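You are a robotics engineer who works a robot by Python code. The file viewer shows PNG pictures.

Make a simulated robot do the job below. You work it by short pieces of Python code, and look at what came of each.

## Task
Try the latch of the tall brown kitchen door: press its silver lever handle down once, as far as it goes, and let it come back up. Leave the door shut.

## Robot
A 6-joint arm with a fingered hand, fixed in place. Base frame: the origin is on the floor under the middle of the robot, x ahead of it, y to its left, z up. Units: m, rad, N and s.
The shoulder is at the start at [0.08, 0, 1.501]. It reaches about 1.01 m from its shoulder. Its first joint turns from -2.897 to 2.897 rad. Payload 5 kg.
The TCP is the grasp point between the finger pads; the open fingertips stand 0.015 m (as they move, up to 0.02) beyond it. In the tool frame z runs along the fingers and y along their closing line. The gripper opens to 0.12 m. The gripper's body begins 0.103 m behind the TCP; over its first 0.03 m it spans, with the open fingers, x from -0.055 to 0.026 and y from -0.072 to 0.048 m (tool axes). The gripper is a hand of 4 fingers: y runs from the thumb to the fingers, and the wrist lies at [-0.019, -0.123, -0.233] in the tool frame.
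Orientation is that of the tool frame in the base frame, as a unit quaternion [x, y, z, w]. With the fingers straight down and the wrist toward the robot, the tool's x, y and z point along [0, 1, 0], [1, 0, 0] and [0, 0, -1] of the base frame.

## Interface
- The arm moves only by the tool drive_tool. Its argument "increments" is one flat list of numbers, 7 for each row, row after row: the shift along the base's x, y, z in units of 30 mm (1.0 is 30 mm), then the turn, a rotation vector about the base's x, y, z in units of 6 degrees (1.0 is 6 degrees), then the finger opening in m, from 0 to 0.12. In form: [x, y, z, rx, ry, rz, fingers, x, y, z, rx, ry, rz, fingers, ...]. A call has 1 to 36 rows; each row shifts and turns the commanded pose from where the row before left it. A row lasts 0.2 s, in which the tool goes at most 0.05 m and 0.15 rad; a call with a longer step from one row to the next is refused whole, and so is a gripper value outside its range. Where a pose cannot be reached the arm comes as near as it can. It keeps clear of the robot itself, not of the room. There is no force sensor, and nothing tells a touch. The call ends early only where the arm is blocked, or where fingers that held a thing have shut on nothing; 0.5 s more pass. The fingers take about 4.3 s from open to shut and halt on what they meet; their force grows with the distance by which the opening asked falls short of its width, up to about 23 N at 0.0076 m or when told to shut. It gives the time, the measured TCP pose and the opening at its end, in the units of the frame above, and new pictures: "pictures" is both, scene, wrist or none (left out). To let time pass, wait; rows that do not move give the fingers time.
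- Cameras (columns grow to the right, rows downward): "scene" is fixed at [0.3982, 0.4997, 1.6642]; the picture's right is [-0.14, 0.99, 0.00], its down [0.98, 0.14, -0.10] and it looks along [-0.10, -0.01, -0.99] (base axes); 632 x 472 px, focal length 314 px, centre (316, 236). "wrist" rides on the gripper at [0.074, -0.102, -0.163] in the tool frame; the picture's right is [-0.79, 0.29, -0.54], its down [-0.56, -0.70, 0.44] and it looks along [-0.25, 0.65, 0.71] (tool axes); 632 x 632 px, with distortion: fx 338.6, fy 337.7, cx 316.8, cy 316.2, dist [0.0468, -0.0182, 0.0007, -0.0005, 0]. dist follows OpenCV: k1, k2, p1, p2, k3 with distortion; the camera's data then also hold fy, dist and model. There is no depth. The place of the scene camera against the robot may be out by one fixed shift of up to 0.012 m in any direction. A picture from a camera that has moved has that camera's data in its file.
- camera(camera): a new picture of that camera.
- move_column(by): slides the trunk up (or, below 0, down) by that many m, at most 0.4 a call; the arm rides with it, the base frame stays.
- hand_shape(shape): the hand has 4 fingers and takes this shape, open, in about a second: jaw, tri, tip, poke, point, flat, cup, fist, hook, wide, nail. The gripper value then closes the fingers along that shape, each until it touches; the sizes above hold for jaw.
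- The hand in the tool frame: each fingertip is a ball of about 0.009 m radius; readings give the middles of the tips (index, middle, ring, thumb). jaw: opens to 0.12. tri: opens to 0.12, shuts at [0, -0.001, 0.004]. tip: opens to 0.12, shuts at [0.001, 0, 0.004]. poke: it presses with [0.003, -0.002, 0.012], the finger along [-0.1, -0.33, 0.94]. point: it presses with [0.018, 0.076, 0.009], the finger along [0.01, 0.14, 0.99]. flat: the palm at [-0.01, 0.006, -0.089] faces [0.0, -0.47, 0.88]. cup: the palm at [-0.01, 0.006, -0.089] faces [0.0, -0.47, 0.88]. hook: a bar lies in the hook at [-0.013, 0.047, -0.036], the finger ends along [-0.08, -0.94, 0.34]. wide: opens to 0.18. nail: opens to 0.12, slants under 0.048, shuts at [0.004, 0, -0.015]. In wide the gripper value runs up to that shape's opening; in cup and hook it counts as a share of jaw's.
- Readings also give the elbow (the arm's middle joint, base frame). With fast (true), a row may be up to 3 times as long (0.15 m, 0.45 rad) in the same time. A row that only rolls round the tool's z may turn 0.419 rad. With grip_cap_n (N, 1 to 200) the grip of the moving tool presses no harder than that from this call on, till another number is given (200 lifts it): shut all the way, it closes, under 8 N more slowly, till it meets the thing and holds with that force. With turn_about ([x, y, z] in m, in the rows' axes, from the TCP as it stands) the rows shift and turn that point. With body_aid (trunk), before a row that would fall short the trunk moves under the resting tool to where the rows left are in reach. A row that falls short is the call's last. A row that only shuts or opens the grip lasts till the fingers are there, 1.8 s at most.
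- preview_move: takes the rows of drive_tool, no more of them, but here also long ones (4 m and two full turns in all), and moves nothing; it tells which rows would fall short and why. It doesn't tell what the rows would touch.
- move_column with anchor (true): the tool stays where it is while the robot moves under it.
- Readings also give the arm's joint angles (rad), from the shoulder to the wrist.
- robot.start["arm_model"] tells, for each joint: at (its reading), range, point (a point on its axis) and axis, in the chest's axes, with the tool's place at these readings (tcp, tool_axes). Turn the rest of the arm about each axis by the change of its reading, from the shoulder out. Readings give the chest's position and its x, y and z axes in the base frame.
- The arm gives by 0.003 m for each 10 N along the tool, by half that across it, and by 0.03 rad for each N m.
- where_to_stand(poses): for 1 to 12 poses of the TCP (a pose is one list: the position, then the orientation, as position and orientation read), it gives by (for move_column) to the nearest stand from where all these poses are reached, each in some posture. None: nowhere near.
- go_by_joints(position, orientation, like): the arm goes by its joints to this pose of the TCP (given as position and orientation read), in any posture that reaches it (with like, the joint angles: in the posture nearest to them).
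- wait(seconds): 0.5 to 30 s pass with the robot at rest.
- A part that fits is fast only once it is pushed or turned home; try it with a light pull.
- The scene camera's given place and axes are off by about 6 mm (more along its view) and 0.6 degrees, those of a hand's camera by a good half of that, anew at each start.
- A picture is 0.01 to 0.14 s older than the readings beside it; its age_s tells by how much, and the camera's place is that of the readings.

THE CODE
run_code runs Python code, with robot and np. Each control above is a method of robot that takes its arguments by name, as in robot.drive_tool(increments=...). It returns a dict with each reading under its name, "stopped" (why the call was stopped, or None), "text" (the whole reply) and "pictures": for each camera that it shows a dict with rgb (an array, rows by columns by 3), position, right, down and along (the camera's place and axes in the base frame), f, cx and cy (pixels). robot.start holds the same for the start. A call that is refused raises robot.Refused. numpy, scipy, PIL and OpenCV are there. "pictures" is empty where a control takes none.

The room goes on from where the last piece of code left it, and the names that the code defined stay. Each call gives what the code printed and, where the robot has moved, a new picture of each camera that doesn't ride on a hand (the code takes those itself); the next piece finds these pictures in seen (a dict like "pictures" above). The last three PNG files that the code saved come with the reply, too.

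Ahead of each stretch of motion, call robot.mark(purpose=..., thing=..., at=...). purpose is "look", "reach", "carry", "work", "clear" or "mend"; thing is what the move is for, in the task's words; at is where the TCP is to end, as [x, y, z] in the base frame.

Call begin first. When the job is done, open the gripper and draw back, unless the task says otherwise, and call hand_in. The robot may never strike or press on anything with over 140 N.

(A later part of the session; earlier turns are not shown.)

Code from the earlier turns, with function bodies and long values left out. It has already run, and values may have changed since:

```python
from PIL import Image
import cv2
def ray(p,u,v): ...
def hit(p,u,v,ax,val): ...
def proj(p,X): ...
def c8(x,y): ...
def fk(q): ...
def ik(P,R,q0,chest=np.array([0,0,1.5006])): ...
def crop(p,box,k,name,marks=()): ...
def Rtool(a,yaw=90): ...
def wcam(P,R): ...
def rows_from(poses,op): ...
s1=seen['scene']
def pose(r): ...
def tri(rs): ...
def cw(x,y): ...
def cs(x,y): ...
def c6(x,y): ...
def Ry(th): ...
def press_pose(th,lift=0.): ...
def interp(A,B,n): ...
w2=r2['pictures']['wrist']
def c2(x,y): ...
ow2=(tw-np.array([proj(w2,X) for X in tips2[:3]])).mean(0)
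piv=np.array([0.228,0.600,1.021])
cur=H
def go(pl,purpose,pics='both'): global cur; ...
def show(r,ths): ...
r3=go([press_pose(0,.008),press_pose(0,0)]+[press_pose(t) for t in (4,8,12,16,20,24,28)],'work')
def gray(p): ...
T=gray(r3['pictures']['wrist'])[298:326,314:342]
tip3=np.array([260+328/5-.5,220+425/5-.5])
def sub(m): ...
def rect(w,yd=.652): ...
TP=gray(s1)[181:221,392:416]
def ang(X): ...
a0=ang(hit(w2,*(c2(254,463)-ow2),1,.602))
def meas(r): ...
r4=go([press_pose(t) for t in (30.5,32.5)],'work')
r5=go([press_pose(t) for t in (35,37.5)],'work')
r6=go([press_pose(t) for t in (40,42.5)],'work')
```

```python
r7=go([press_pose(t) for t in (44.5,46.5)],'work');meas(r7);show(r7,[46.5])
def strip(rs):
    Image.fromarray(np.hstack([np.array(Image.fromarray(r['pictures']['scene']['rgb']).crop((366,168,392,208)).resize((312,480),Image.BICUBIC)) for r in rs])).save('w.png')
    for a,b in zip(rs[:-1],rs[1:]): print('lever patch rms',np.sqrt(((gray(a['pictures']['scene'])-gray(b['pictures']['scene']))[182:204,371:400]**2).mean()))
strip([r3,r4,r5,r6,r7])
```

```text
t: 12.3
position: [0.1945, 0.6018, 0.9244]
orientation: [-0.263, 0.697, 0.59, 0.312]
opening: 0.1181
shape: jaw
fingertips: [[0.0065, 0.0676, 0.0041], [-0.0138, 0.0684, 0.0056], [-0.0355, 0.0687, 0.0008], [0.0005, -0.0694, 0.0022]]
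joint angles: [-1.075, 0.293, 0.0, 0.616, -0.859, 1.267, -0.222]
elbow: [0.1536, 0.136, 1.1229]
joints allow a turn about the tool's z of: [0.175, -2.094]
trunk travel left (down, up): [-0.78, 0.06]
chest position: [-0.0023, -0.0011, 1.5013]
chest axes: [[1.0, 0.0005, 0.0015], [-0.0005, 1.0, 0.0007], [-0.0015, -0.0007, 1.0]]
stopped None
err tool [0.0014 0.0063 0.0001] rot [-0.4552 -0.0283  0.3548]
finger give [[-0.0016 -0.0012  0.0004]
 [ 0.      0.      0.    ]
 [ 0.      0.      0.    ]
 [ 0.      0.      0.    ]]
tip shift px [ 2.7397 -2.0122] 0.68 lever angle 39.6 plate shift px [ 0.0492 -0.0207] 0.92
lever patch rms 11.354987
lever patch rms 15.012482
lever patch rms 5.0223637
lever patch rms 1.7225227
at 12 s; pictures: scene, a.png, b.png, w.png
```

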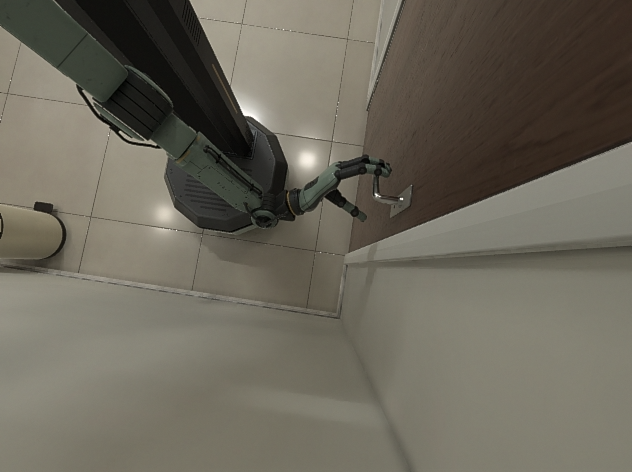

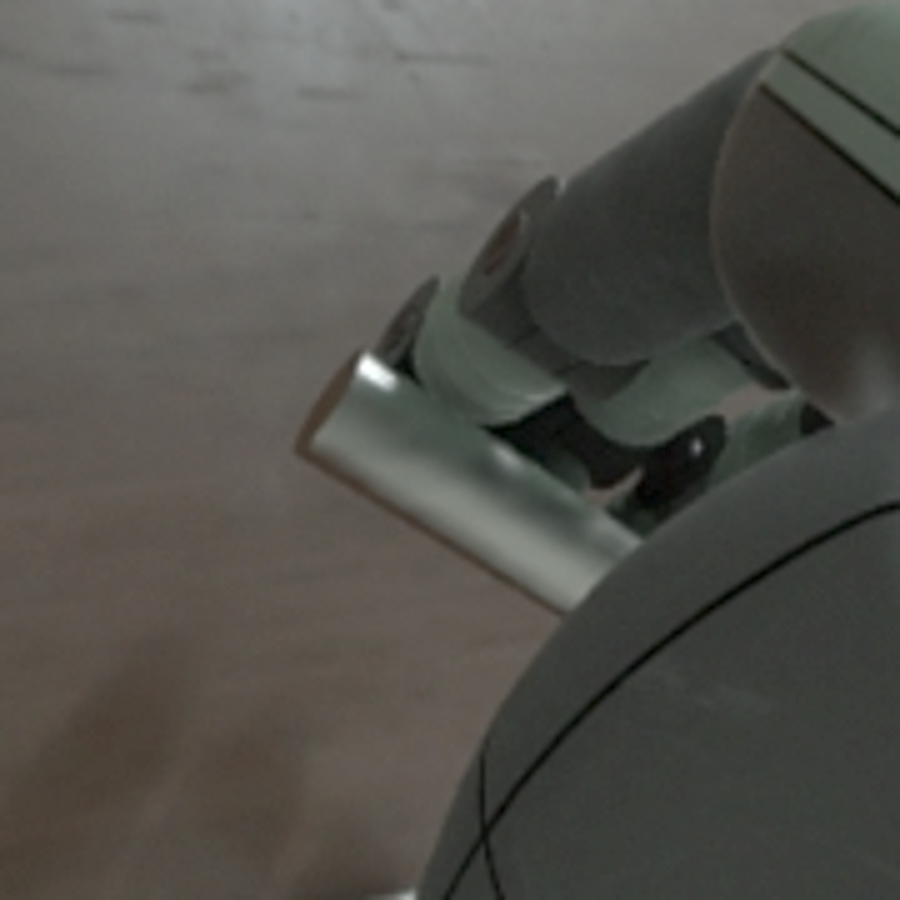

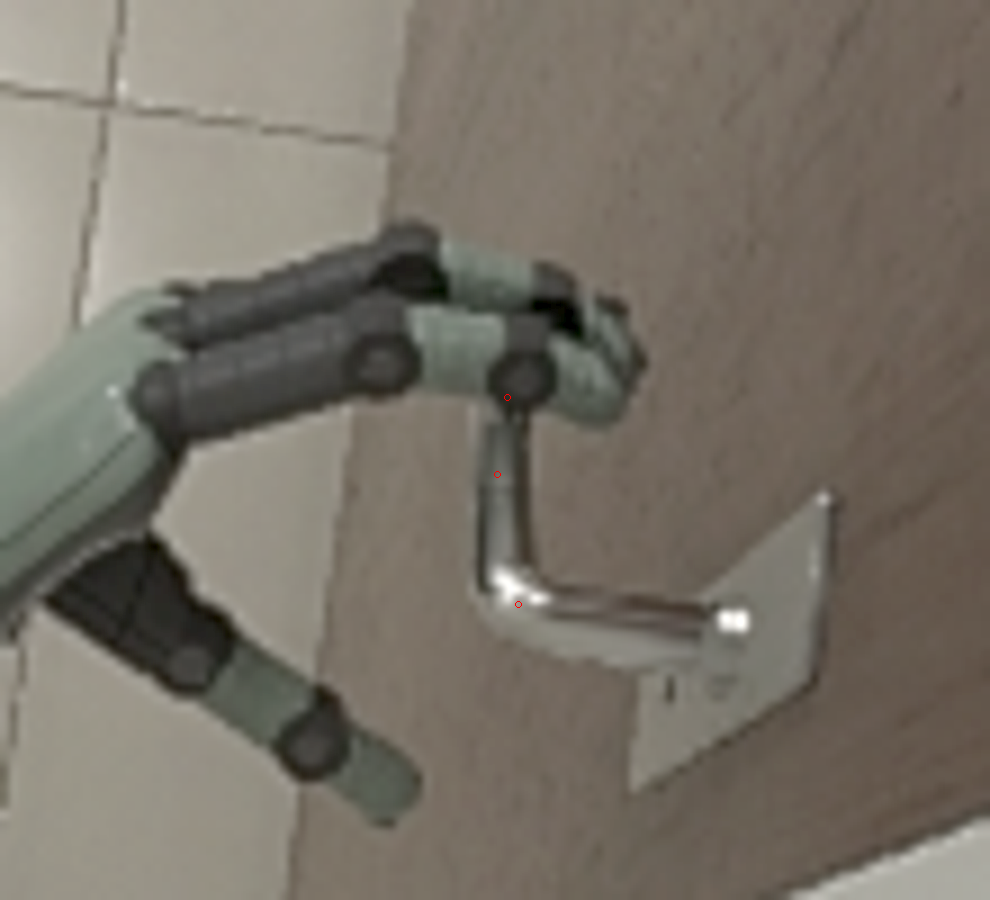

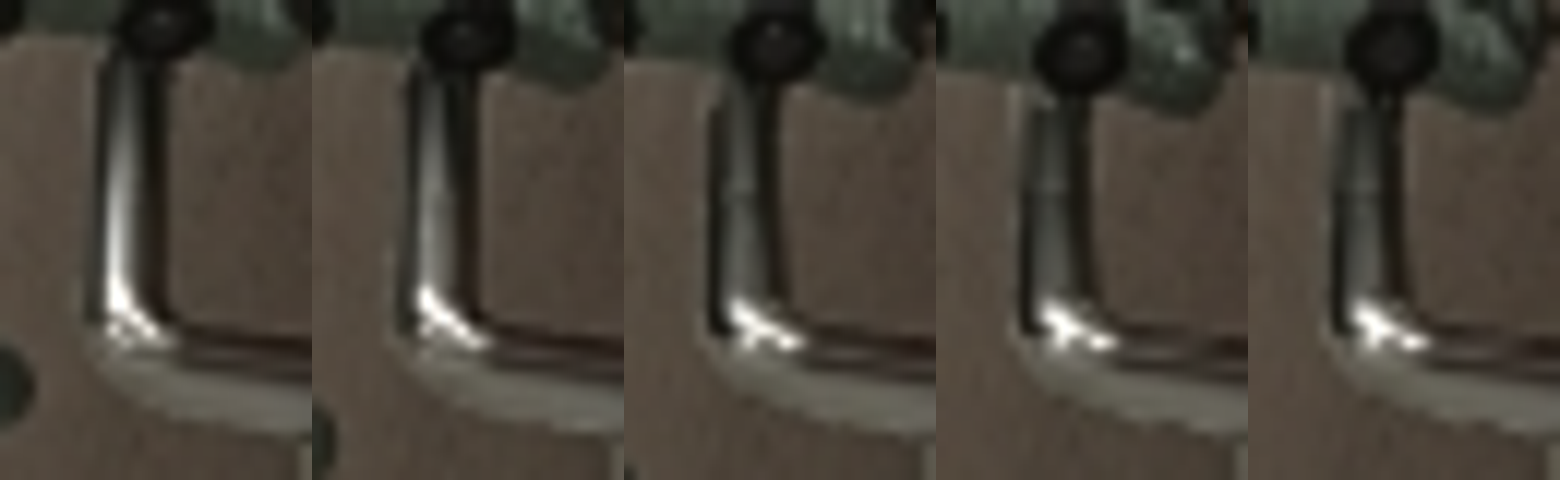

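```python
r8=go([press_pose(t) for t in (43,38.5,33.5,28.5,23.5,18.5,13.5,8.5,4,0)]+[press_pose(0,l) for l in (.008,.016,.022)],'work');meas(r8);show(r8,[0])
```

```text
t: 15.4
position: [0.1358, 0.6017, 0.9944]
orientation: [-0.012, 0.765, 0.643, 0.012]
opening: 0.1188
shape: jaw
fingertips: [[0.0071, 0.0671, 0.0044], [-0.0138, 0.0684, 0.0056], [-0.0355, 0.0687, 0.0008], [0.0005, -0.0694, 0.0022]]
joint angles: [-1.349, 0.08, 0.0, 1.035, -0.267, 0.956, 0.232]
elbow: [0.0945, 0.0736, 1.0968]
joints allow a turn about the tool's z of: [2.793, -2.793]
trunk travel left (down, up): [-0.78, 0.06]
chest position: [-0.0016, 0.0003, 1.5012]
chest axes: [[1.0, 0.0, 0.0], [0.0, 1.0, -0.0001], [0.0, 0.0001, 1.0]]
stopped None
err tool [ 0.0007 -0.0001  0.0011] rot [-0.0986  0.176   0.0315]
finger give [[-0.001  -0.0017  0.0007]
 [ 0.      0.      0.    ]
 [ 0.      0.      0.    ]
 [ 0.      0.      0.    ]]
tip shift px [-11.3603  16.8157] 0.43 lever angle -4.3 plate shift px [0.0078 0.0024] 0.99
at 15 s; pictures: scene, w.png, a.png, b.png
```

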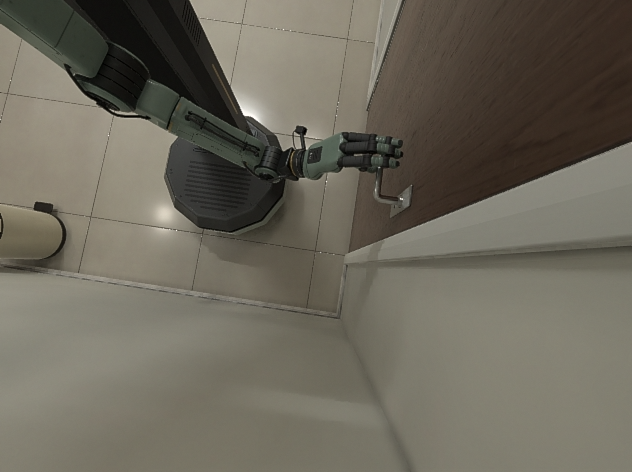

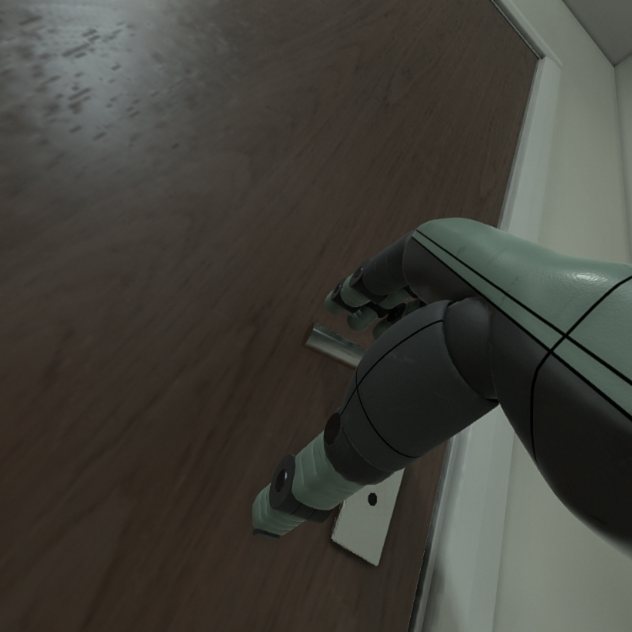

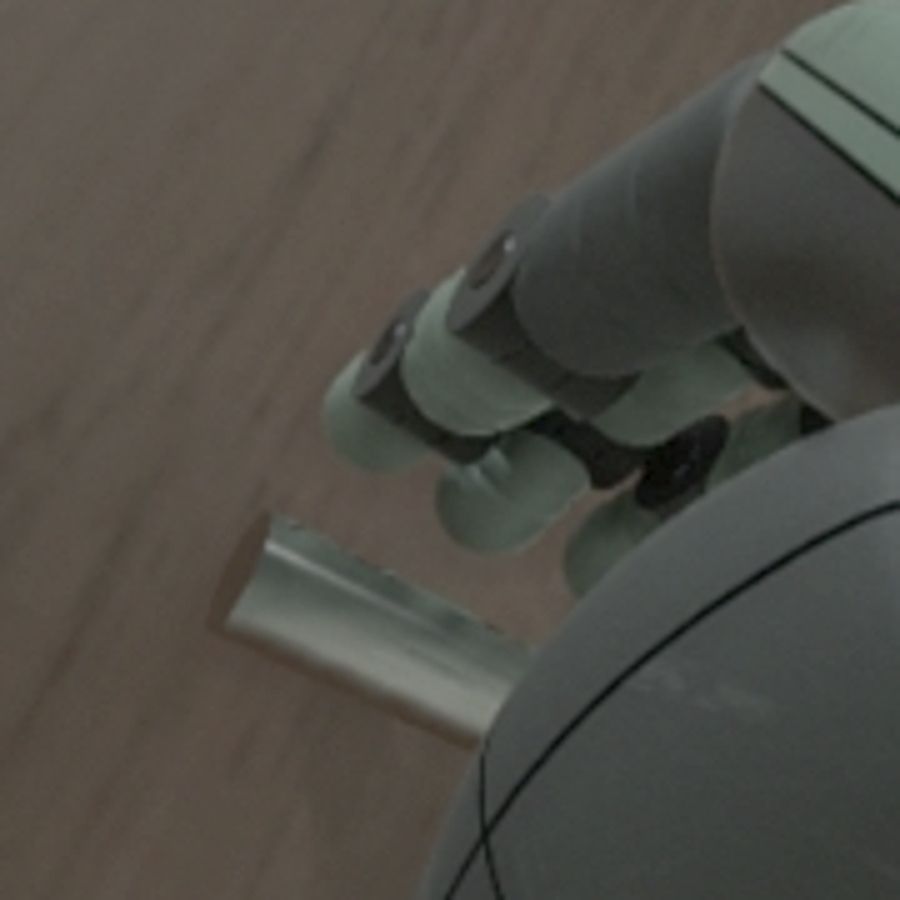

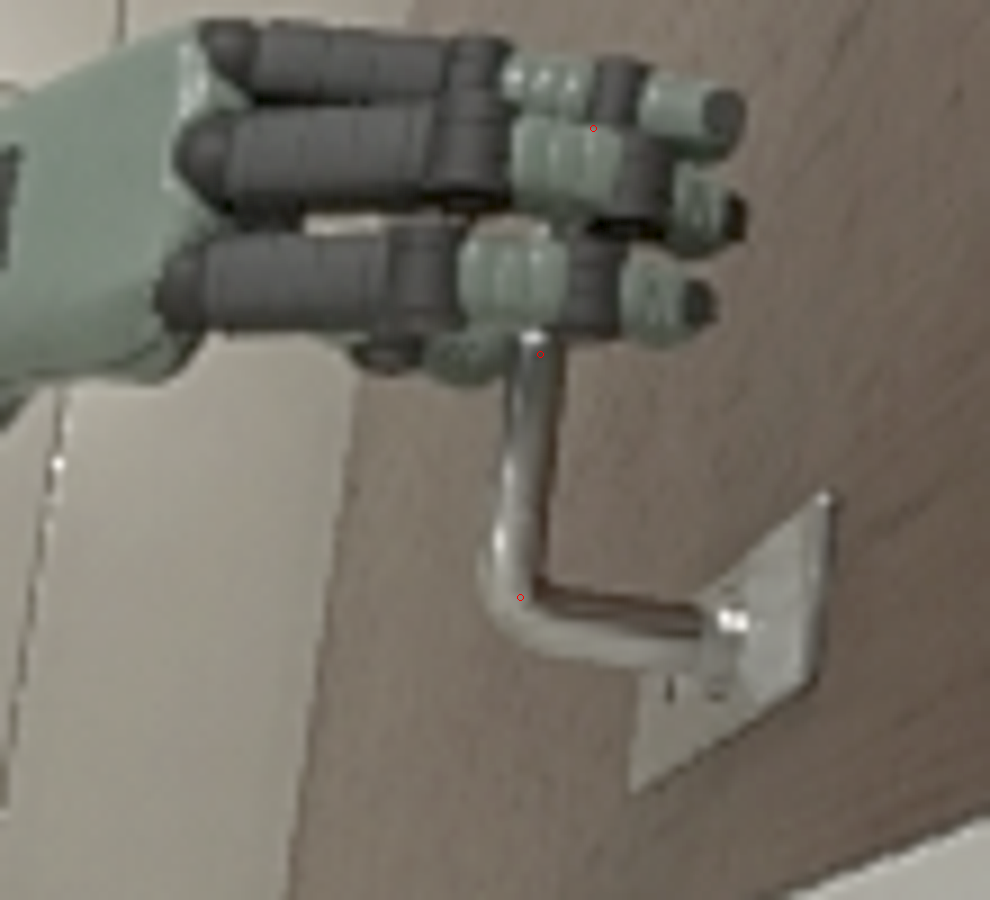

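```python
Hs=cur
pl=[(Hs[0]+np.array([.07*u*u,-.14*u,.005*u]),Hs[1]) for u in (.1,.28,.5,.72,.9,1.)]
t=robot.preview_move(increments=rows_from([cur]+pl,.12))['text'];print(t)
if 'every row is in reach' in t:
    r9=go(pl,'clear')
    s9=r9['pictures']['scene']
    print('lever+plate shift px',sub(cv2.matchTemplate(gray(s9)[128:231,360:426],gray(s1)[138:221,370:416],cv2.TM_CCOEFF_NORMED))[0]-10)
    print('tip shift px',sub(cv2.matchTemplate(gray(s9)[126:166,366:404],gray(s1)[136:156,376:394],cv2.TM_CCOEFF_NORMED))[0]-10)
    Image.fromarray(np.hstack([np.array(Image.fromarray(p['rgb']).crop((340,120,450,260)).resize((550,700),Image.BICUBIC)) for p in (p0scene,s9)])).save('a.png')
    Image.fromarray(r9['pictures']['wrist']['rgb']).save('w.png')
```

```text
every row is in reach
fingertips at the last pose, as now bent (base frame): [[0.195, 0.477, 1.066], [0.217, 0.478, 1.067], [0.239, 0.473, 1.069], [0.208, 0.451, 0.93]]
t: 17.0
position: [0.2062, 0.4589, 0.9988]
orientation: [-0.013, 0.766, 0.643, 0.013]
opening: 0.1188
shape: jaw
fingertips: [[0.0086, 0.0685, 0.0039], [-0.0138, 0.0684, 0.0056], [-0.0355, 0.0687, 0.0008], [0.0005, -0.0694, 0.0022]]
joint angles: [-0.955, -0.187, 0.0, 1.335, -0.642, 1.086, 0.62]
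elbow: [0.0582, -0.029, 1.0941]
joints allow a turn about the tool's z of: [2.443, -2.967]
trunk travel left (down, up): [-0.78, 0.06]
chest position: [-0.0015, 0.0002, 1.5012]
chest axes: [[1.0, 0.0001, -0.0001], [-0.0001, 1.0, -0.0001], [0.0001, 0.0001, 1.0]]
stopped None
err tool [ 0.0004 -0.0011 -0.0015] rot [-0.0251  0.1633 -0.1286]
finger give [[ 0.0005 -0.0003  0.0002]
 [ 0.      0.      0.    ]
 [ 0.      0.      0.    ]
 [ 0.      0.      0.    ]]
lever+plate shift px [ 0.0016 -0.0016]
tip shift px [0.0005 0.0204]
at 17 s; pictures: scene, a.png, w.png
```

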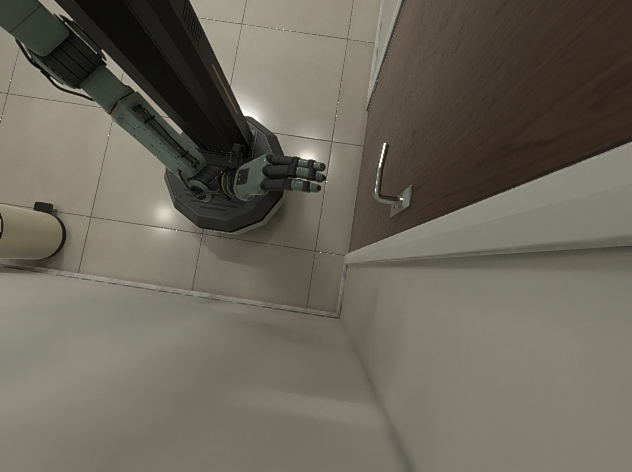

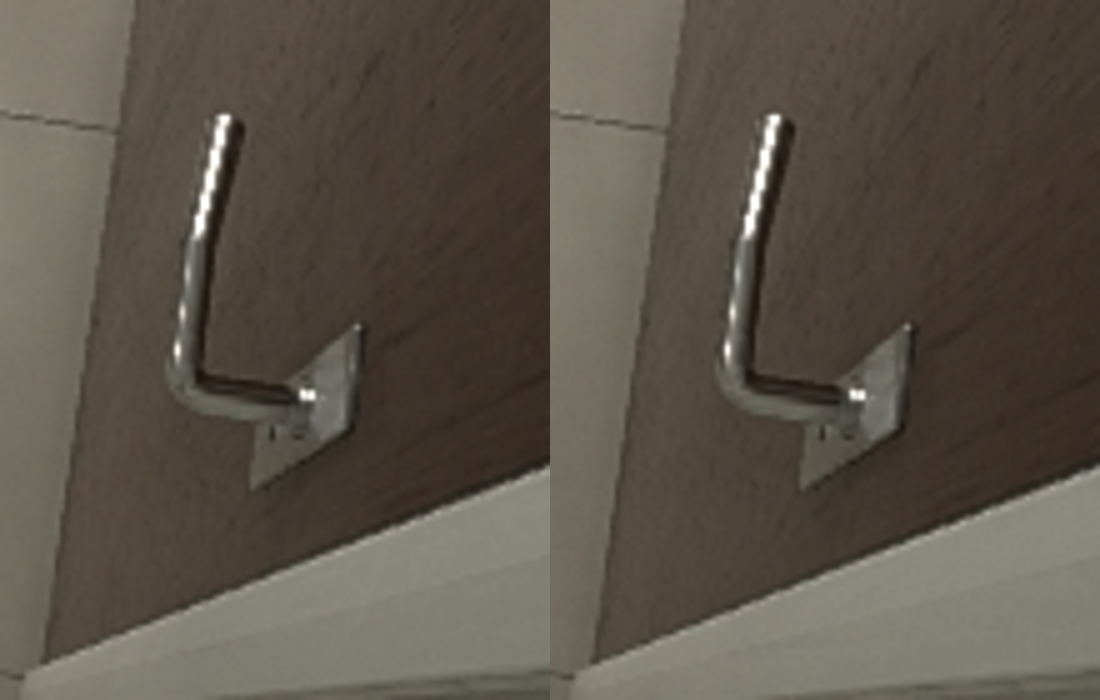

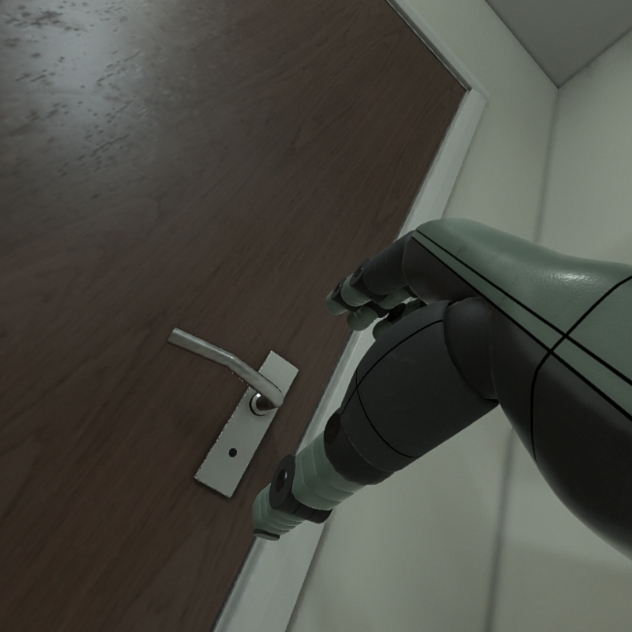

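Request:
hand_in()

```text
Handed in.
```

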